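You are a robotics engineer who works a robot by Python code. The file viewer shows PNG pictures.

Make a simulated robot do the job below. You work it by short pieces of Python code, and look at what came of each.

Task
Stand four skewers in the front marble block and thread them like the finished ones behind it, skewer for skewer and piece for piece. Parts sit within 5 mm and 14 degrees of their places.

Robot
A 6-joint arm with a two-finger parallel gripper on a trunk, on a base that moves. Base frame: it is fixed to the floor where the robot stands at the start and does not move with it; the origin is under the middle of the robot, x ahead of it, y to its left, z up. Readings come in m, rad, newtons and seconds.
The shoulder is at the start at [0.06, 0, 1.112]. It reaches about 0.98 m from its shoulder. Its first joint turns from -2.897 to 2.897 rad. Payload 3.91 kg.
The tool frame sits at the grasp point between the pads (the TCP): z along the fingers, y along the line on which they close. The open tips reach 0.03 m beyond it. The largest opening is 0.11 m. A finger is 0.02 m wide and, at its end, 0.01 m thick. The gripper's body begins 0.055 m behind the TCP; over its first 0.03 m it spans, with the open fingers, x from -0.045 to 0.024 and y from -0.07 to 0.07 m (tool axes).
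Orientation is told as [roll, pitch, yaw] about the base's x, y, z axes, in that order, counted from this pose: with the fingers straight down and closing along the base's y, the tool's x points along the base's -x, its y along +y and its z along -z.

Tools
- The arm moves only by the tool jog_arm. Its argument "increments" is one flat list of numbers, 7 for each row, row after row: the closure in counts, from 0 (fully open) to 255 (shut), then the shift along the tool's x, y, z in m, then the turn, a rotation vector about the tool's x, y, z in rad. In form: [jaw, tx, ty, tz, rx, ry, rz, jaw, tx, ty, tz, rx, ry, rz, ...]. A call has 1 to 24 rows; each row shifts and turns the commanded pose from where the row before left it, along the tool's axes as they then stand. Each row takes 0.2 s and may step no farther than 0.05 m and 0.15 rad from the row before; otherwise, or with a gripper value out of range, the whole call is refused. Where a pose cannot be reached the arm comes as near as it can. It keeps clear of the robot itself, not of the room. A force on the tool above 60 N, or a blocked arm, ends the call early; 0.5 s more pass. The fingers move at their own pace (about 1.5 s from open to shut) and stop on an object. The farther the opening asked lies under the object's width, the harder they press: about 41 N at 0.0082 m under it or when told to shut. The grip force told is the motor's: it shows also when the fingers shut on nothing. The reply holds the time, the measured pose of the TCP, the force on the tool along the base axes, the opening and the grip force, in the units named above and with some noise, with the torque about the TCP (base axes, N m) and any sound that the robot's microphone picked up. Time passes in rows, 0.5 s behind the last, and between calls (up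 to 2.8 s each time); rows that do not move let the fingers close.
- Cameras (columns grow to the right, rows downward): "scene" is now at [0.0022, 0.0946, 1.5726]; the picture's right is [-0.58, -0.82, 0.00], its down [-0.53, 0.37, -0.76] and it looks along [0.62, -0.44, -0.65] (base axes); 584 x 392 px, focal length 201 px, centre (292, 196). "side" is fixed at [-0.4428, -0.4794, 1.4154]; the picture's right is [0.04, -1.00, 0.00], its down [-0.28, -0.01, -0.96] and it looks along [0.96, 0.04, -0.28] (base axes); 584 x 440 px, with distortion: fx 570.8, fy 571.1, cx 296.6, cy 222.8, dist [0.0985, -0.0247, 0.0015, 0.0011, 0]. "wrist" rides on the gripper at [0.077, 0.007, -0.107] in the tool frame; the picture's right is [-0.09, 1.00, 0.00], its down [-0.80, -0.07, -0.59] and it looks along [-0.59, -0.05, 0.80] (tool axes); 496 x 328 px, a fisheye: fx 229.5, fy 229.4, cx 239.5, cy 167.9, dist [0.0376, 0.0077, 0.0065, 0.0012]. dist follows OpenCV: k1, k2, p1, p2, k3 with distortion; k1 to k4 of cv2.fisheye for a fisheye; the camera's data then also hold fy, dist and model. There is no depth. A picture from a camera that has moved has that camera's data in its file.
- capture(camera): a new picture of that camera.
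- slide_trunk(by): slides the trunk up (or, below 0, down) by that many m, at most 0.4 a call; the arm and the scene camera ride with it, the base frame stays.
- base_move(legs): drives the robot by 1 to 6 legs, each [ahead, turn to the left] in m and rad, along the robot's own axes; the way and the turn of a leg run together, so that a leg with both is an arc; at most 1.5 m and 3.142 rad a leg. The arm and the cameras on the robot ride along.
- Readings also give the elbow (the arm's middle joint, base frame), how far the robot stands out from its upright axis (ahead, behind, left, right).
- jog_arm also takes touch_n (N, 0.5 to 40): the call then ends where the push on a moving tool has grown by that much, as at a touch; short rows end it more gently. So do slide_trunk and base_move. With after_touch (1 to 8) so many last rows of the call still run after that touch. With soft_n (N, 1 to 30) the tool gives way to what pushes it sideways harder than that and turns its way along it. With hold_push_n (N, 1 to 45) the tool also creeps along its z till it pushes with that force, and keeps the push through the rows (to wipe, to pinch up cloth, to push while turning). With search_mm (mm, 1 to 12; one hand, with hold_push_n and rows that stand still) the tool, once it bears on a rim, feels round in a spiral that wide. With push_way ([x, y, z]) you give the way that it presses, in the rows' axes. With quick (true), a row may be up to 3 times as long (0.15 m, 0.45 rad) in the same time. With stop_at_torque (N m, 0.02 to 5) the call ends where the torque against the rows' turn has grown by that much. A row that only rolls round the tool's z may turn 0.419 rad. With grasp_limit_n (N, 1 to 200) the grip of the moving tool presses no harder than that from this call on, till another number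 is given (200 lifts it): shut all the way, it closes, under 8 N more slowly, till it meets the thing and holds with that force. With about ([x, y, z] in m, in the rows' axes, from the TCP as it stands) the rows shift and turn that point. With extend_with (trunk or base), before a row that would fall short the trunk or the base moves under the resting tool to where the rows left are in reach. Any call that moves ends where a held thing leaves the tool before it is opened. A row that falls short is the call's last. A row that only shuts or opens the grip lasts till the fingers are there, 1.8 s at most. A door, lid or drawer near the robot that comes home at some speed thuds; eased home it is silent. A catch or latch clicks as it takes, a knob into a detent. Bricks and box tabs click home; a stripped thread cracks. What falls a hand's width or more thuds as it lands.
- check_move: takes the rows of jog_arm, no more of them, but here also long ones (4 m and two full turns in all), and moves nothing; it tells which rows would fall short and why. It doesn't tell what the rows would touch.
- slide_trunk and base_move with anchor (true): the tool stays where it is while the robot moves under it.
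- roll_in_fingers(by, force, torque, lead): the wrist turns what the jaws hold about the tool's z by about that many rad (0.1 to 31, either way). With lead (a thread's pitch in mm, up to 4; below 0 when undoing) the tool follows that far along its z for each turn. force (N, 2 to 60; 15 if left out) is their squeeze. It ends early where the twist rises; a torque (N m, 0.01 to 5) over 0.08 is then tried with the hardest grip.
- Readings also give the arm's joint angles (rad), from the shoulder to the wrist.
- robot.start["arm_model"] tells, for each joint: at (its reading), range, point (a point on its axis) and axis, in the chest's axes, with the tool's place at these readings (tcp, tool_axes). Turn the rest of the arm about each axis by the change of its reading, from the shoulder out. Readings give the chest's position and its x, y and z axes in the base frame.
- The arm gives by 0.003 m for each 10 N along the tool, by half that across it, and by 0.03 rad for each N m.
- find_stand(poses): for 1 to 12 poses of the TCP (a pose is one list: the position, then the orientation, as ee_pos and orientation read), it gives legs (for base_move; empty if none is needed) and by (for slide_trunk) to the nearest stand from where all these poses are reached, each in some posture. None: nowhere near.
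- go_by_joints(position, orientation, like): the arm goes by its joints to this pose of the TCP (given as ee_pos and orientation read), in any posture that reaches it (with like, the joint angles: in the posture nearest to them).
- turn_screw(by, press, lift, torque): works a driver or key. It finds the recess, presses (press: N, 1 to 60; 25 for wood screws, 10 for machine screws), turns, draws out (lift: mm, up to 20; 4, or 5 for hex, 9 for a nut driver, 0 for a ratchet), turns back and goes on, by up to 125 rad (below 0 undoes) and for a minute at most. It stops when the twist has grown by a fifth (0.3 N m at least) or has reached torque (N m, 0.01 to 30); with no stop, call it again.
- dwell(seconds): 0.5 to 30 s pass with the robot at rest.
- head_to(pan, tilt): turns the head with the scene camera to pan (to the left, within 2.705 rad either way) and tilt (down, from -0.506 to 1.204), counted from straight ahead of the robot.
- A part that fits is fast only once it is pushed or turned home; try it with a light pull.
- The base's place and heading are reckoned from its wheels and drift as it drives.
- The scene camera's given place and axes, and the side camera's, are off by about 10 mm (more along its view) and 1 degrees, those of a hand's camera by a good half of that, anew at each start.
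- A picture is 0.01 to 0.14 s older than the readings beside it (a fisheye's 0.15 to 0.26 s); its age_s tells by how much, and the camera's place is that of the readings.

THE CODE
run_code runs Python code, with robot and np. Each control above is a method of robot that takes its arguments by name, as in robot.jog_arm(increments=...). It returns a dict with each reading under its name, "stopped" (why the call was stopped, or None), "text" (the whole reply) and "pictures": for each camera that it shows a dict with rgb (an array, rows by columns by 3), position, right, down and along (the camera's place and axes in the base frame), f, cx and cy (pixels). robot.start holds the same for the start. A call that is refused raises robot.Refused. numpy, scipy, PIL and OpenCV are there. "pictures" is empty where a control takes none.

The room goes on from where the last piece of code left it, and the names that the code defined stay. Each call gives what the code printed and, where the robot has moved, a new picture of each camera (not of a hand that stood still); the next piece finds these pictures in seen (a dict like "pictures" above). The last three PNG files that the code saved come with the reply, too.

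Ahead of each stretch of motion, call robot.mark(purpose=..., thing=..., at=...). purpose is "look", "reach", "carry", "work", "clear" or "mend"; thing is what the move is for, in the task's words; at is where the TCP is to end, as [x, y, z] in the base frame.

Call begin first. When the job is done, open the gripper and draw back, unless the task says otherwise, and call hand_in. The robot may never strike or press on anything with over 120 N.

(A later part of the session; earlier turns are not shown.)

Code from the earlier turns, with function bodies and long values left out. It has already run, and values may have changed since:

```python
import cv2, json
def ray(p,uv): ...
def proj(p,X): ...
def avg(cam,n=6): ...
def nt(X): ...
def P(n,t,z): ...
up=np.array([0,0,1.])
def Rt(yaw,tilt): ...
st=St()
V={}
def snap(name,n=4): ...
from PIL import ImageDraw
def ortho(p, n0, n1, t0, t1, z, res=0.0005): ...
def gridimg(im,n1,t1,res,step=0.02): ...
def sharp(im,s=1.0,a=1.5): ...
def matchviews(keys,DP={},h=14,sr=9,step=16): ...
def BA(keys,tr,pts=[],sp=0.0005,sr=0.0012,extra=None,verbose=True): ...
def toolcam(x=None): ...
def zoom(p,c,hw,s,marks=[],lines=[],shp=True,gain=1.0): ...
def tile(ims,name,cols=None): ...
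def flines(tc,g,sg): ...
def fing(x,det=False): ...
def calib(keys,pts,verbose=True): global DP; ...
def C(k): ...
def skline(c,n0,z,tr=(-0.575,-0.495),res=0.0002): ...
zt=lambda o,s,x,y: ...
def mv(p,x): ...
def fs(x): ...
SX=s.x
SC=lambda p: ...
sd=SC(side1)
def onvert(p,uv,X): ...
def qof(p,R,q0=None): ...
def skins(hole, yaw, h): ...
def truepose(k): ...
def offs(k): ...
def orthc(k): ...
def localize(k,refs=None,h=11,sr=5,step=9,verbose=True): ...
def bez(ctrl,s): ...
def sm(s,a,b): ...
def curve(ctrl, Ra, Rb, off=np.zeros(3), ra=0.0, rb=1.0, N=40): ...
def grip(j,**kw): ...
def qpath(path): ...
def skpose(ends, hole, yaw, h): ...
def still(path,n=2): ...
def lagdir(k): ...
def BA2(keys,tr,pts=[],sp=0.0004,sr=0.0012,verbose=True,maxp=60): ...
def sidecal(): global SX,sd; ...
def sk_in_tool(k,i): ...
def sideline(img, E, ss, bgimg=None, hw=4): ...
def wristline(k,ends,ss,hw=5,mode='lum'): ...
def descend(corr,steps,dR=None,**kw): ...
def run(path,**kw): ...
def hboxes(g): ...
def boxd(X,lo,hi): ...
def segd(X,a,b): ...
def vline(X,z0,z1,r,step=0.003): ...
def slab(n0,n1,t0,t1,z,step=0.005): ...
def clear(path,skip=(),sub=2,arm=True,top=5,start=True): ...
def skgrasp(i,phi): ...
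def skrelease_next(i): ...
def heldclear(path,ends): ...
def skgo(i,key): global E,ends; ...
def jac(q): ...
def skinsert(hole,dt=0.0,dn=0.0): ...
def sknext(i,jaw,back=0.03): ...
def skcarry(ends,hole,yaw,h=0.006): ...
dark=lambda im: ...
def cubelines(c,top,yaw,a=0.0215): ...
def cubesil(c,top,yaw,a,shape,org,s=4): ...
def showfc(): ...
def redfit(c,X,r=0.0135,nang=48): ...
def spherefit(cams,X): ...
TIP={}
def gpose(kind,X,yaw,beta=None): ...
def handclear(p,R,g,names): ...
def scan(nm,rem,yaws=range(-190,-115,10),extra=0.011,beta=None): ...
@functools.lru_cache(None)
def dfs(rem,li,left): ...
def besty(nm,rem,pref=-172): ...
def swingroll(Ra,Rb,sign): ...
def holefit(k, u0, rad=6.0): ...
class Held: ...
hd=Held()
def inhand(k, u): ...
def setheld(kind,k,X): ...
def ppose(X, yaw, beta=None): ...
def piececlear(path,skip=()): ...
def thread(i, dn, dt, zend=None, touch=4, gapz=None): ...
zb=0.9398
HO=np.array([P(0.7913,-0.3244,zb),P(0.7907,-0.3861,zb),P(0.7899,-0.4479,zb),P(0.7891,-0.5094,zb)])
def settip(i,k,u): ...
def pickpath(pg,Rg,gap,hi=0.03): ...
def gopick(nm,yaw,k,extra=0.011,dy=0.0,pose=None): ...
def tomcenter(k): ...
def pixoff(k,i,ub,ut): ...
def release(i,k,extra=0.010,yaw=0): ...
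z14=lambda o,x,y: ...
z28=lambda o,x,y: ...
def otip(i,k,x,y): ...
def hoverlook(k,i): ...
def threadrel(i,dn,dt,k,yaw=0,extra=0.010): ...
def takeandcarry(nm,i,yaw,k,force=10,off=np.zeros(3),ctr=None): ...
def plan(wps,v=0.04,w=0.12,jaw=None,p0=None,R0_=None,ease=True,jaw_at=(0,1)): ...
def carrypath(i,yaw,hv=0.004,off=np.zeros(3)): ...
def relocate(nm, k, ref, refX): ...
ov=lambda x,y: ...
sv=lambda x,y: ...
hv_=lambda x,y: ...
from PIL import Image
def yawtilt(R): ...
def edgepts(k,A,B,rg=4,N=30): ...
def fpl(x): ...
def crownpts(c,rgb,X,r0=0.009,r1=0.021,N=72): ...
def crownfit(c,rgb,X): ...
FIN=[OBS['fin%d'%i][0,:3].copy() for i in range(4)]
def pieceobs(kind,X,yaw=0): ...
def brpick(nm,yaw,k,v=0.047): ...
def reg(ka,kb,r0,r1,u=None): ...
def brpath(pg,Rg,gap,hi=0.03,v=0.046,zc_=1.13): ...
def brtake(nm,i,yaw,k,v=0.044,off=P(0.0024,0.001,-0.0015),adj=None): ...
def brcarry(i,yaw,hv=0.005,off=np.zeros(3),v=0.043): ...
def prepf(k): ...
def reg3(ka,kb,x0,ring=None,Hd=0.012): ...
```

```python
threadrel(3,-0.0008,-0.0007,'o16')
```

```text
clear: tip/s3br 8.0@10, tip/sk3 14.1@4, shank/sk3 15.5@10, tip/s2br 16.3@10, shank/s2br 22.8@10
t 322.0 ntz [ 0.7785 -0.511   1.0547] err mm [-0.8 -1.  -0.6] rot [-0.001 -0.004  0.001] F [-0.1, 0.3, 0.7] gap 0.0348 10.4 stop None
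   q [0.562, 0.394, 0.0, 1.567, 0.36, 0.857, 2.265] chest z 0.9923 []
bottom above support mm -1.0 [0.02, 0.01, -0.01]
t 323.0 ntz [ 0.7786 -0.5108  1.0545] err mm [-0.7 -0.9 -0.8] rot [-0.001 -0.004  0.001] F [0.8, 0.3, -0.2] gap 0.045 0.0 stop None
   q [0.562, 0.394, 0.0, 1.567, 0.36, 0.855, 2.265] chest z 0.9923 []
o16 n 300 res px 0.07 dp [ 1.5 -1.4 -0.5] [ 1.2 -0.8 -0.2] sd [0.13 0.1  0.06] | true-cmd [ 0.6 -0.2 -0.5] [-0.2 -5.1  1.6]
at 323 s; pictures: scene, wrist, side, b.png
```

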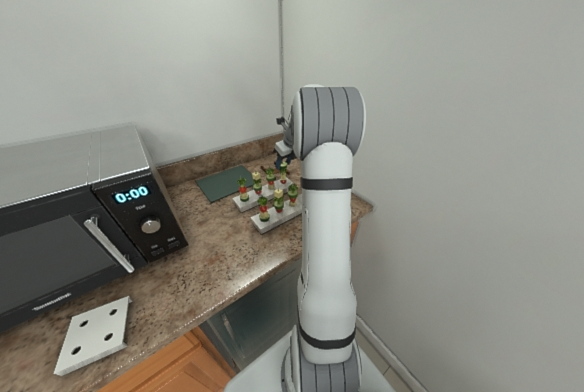

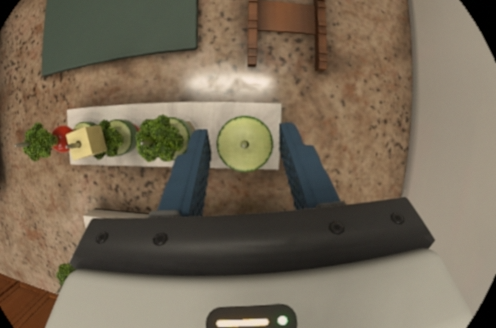

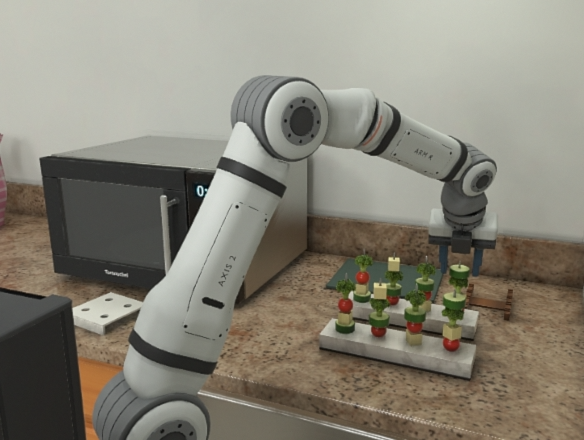

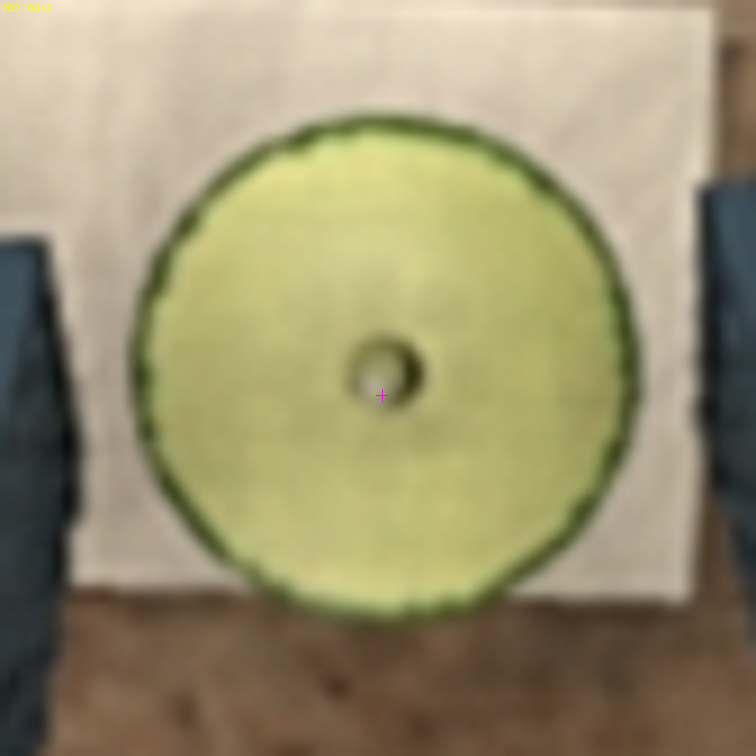

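```python
otip(3,'o16',377,388)
g=np.array([0,0,0.027]); G0=st.p+st.R@g; G1=P(0.67,-0.42,1.17); R1=Rt(-178,27)
pa=plan(curve([G0,G0+up*0.08,G0+up*0.125+P(-0.02,0.015,0),G1],st.R,R1,g,0.3,1.0),v=0.035,w=0.1,jaw=0,jaw_at=(0.35,0.8))
pa=still(pa,3); c=clear(pa,top=6); qpath(pa); assert c>0.003
robot.mark(purpose='clear',thing='finished skewers',at=list(pa[-1][1]))
run(pa); snap('end',20); localize('end')
sI=mv(avg('side',30),SX); SEND=sI
zoom(sI,(402,305),(85,68),7,gain=1.2).save('a.png'); zoom(V['end'],(245,110),(130,105),4,gain=1.1).save('b.png')
```

```text
tip 3 lean [  0.48   0.37 108.7 ] change [-0.48 -1.07  0.  ]
clear: tip/s3cu 4.7@0, tip/s2br 13.9@0, tip/s3br 17.5@0, shank/s3cu 19.9@0, tip/sk3 20.3@0, shank/sk3 23.1@0
rows 11 min [ 0.5425 -0.055   1.4758  0.3044  0.8959  2.2908  0.    ] max [0.5587 0.3823 1.7739 0.3439 1.0512 2.4298 0.    ] maxstep [0.0043 0.0849 0.0804 0.0188 0.0722 0.0318]
t 325.3 ntz [ 0.6569 -0.4221  1.1931] err mm [-0.9 -1.7 -1. ] rot [-0.004  0.001 -0.002] F [1.0, -0.1, 0.0] gap 0.1098 0.1 stop None
   q [0.548, -0.054, 0.0, 1.773, 0.302, 1.047, 2.428] chest z 0.9923 []
end n 815 res px 0.08 dp [ 0.4 -2.5 -0.9] [ 1.5 -0.2 -0.1] sd [0.18 0.1  0.06] | true-cmd [-0.  -2.  -1.3] [-1.2  1.3 -1.7]
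at 325 s; pictures: scene, wrist, side, a.png, b.png
```

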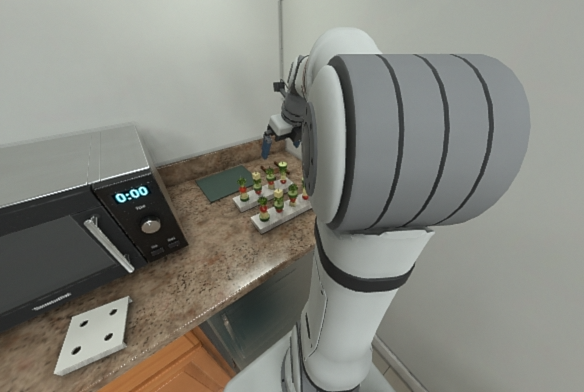

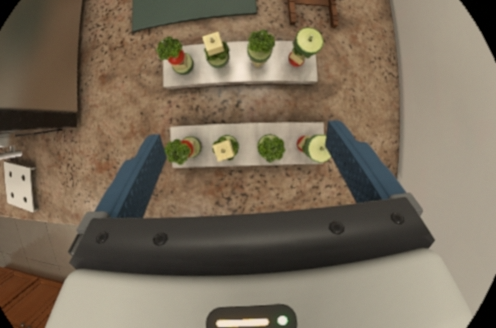

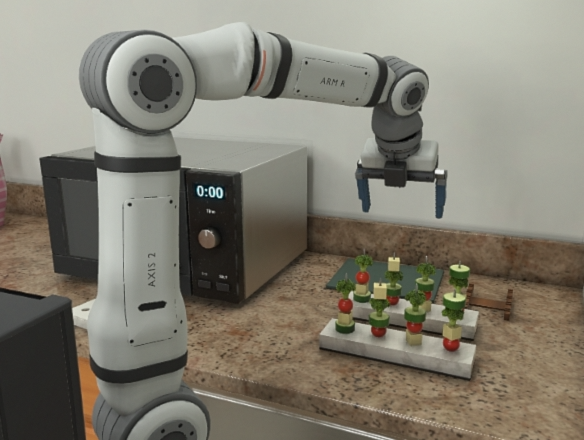

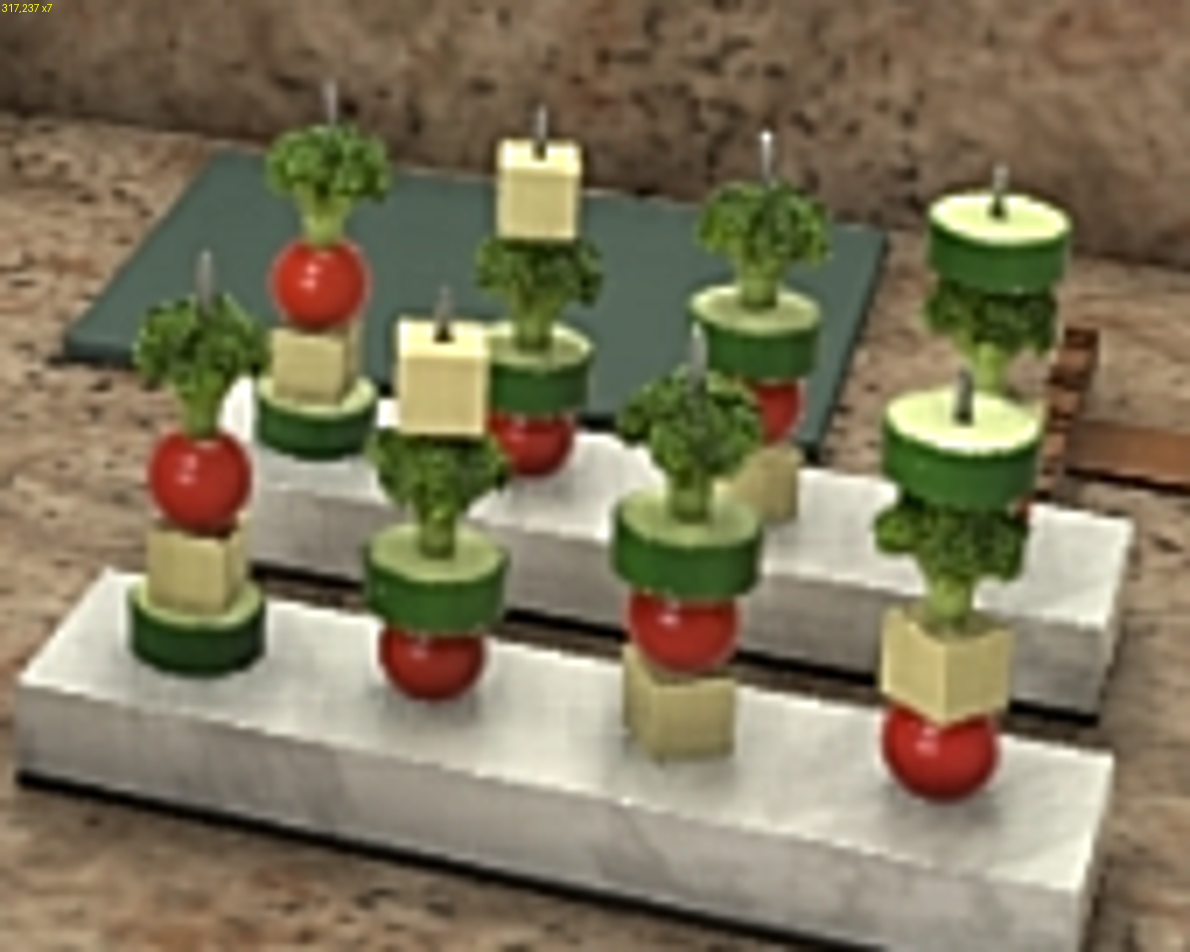

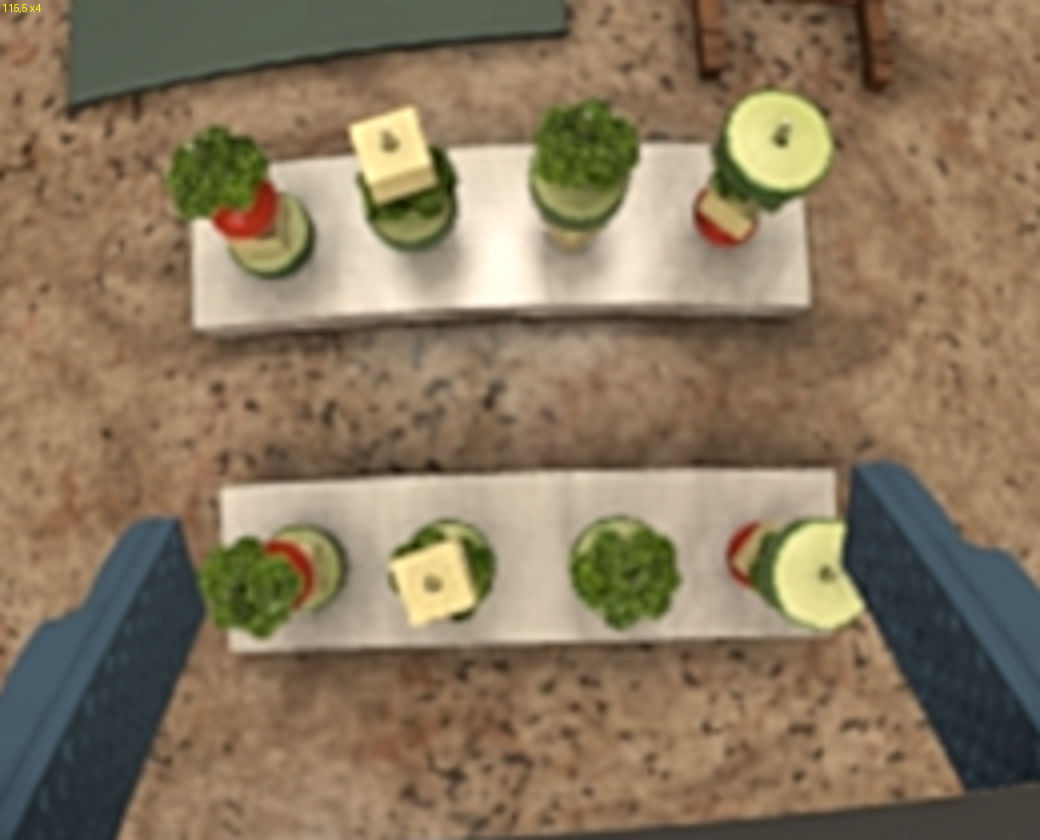

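```python
c=C('end'); S=lambda x,y:zt((317,237),7,x,y); W=lambda x,y:zt((115,5),4,x,y)
def tri2(us,uw):
    A=np.zeros((3,3)); b=np.zeros(3)
    for cam,u in ((sd,us),(c,uw)):
        d=ray(cam,u)[0]; M=np.eye(3)-np.outer(d,d); A+=M; b+=M@cam['position']
    return np.linalg.solve(A,b)
for nm,i,a,b in (('S2 cheese top',1,((540,153),(390,146)),((443,335),(432,582))),('S4 cucumber top',3,((998,214),(780,140)),((962,417),(823,573)))):
    X=tri2(S(*a[0]),W(*a[1])); Y=tri2(S(*b[0]),W(*b[1])); print(nm,'mine',np.round(nt(X-HO[i])[0]*1e3,1),'model',np.round(nt(Y-np.r_[FIN[i][:2],zb])[0]*1e3,1))
print('leans',[np.round(nt(TIP[i]-HO[i])[0][:2]*1e3,1) for i in range(4)])
ims=[]
for i in range(4):
    for H in (HO[i],np.r_[FIN[i][:2],zb]):
        d=(H-sd['position'])*[1,1,0]; d/=np.linalg.norm(d); rt=np.cross(d,up); zs=np.arange(0.118,-0.01,-0.0002); xs=np.arange(-0.025,0.025,0.0002)
        X=H+xs[None,:,None]*rt+zs[:,None,None]*up; uv=proj(sd,X.reshape(-1,3)).reshape(len(zs),len(xs),2).astype(np.float32)
        I=Image.fromarray(cv2.remap(np.clip(sharp(SEND['rgb'],1,1)*1.2,0,255).astype(np.uint8),uv[...,0],uv[...,1],cv2.INTER_CUBIC)); dr=ImageDraw.Draw(I,'RGBA')
        for z in range(0,120,10): y=(118-z)*5; dr.line([(0,y),(250,y)],fill=(0,255,255,70)); dr.text((1,y-10),str(z),fill=(255,255,0,255))
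        ims.append(I)
tile(ims,'a.png',8)
o1=ortho(c,0.60,0.85,-0.57,-0.27,zb,0.0005)[0]; o0=ortho(C('v2'),0.60,0.85,-0.57,-0.27,zb,0.0005)[0]
tile([gridimg(o0,0.85,-0.27,0.0005),gridimg(o1,0.85,-0.27,0.0005)],'b.png')
```

```text
S2 cheese top mine [-1.  -0.5 96.2] model [-0.2  0.2 96.2]
S4 cucumber top mine [-0.5  0.5 96.3] model [-1.8  0.1 95.7]
leans [array([ 1.8, -1.6]), array([-0.4, -0.8]), array([1.4, 0.3]), array([0.5, 0.4])]
at 325 s; pictures: a.png, b.png
```

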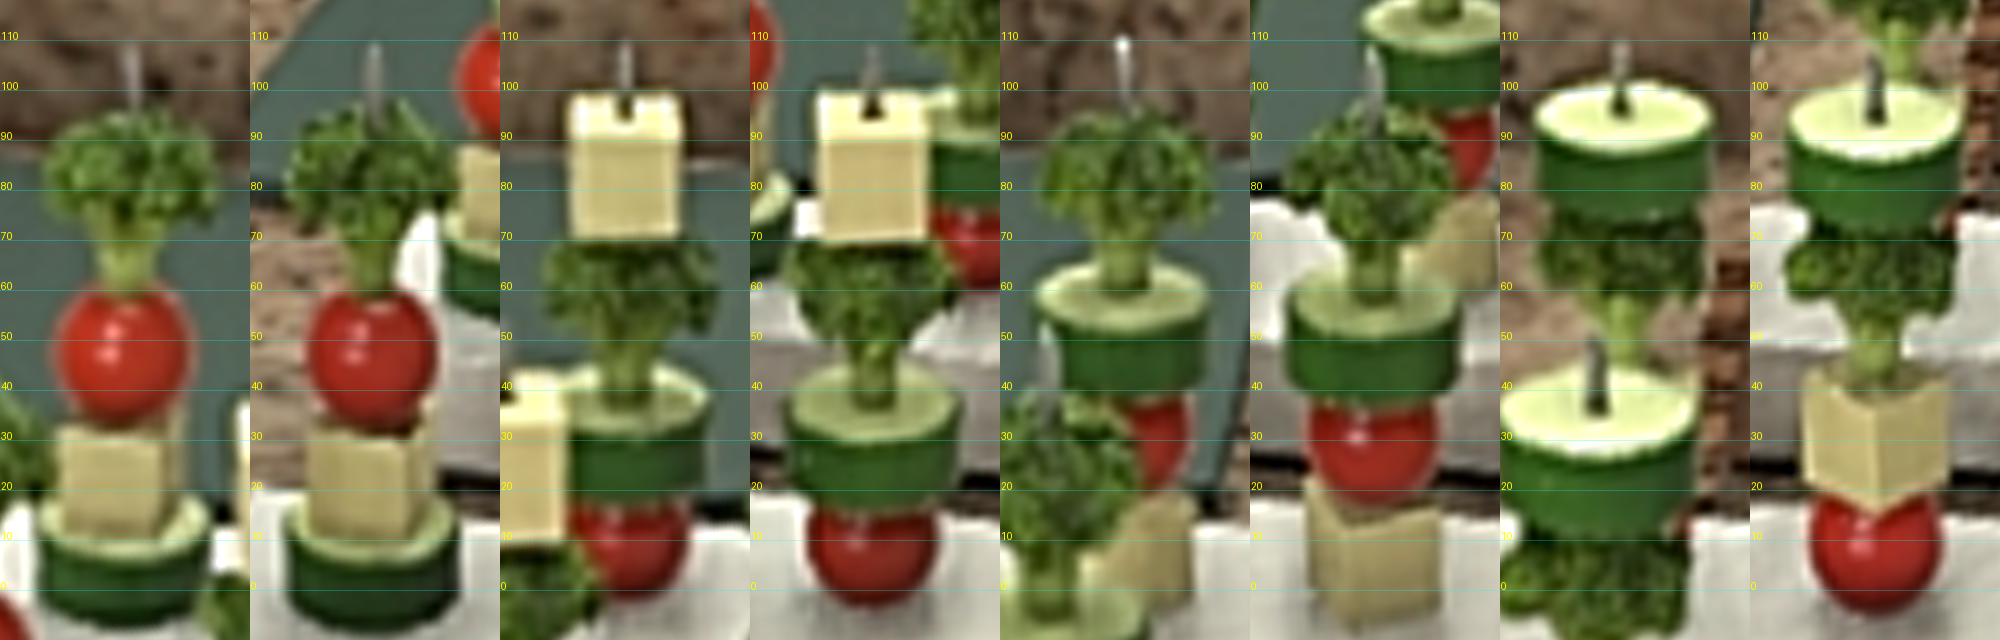

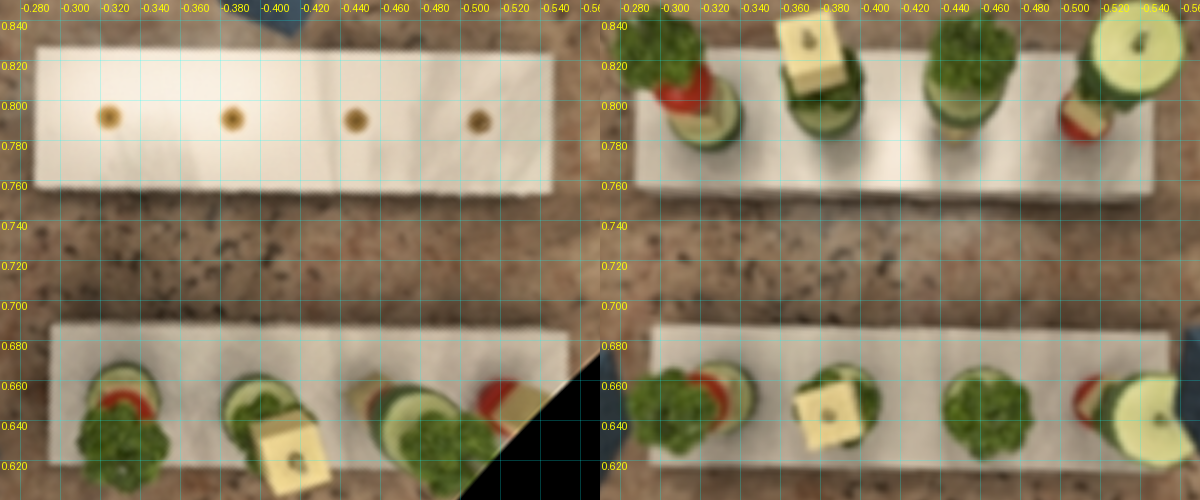

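Request:
hand_in()

```text
Handed in.
```

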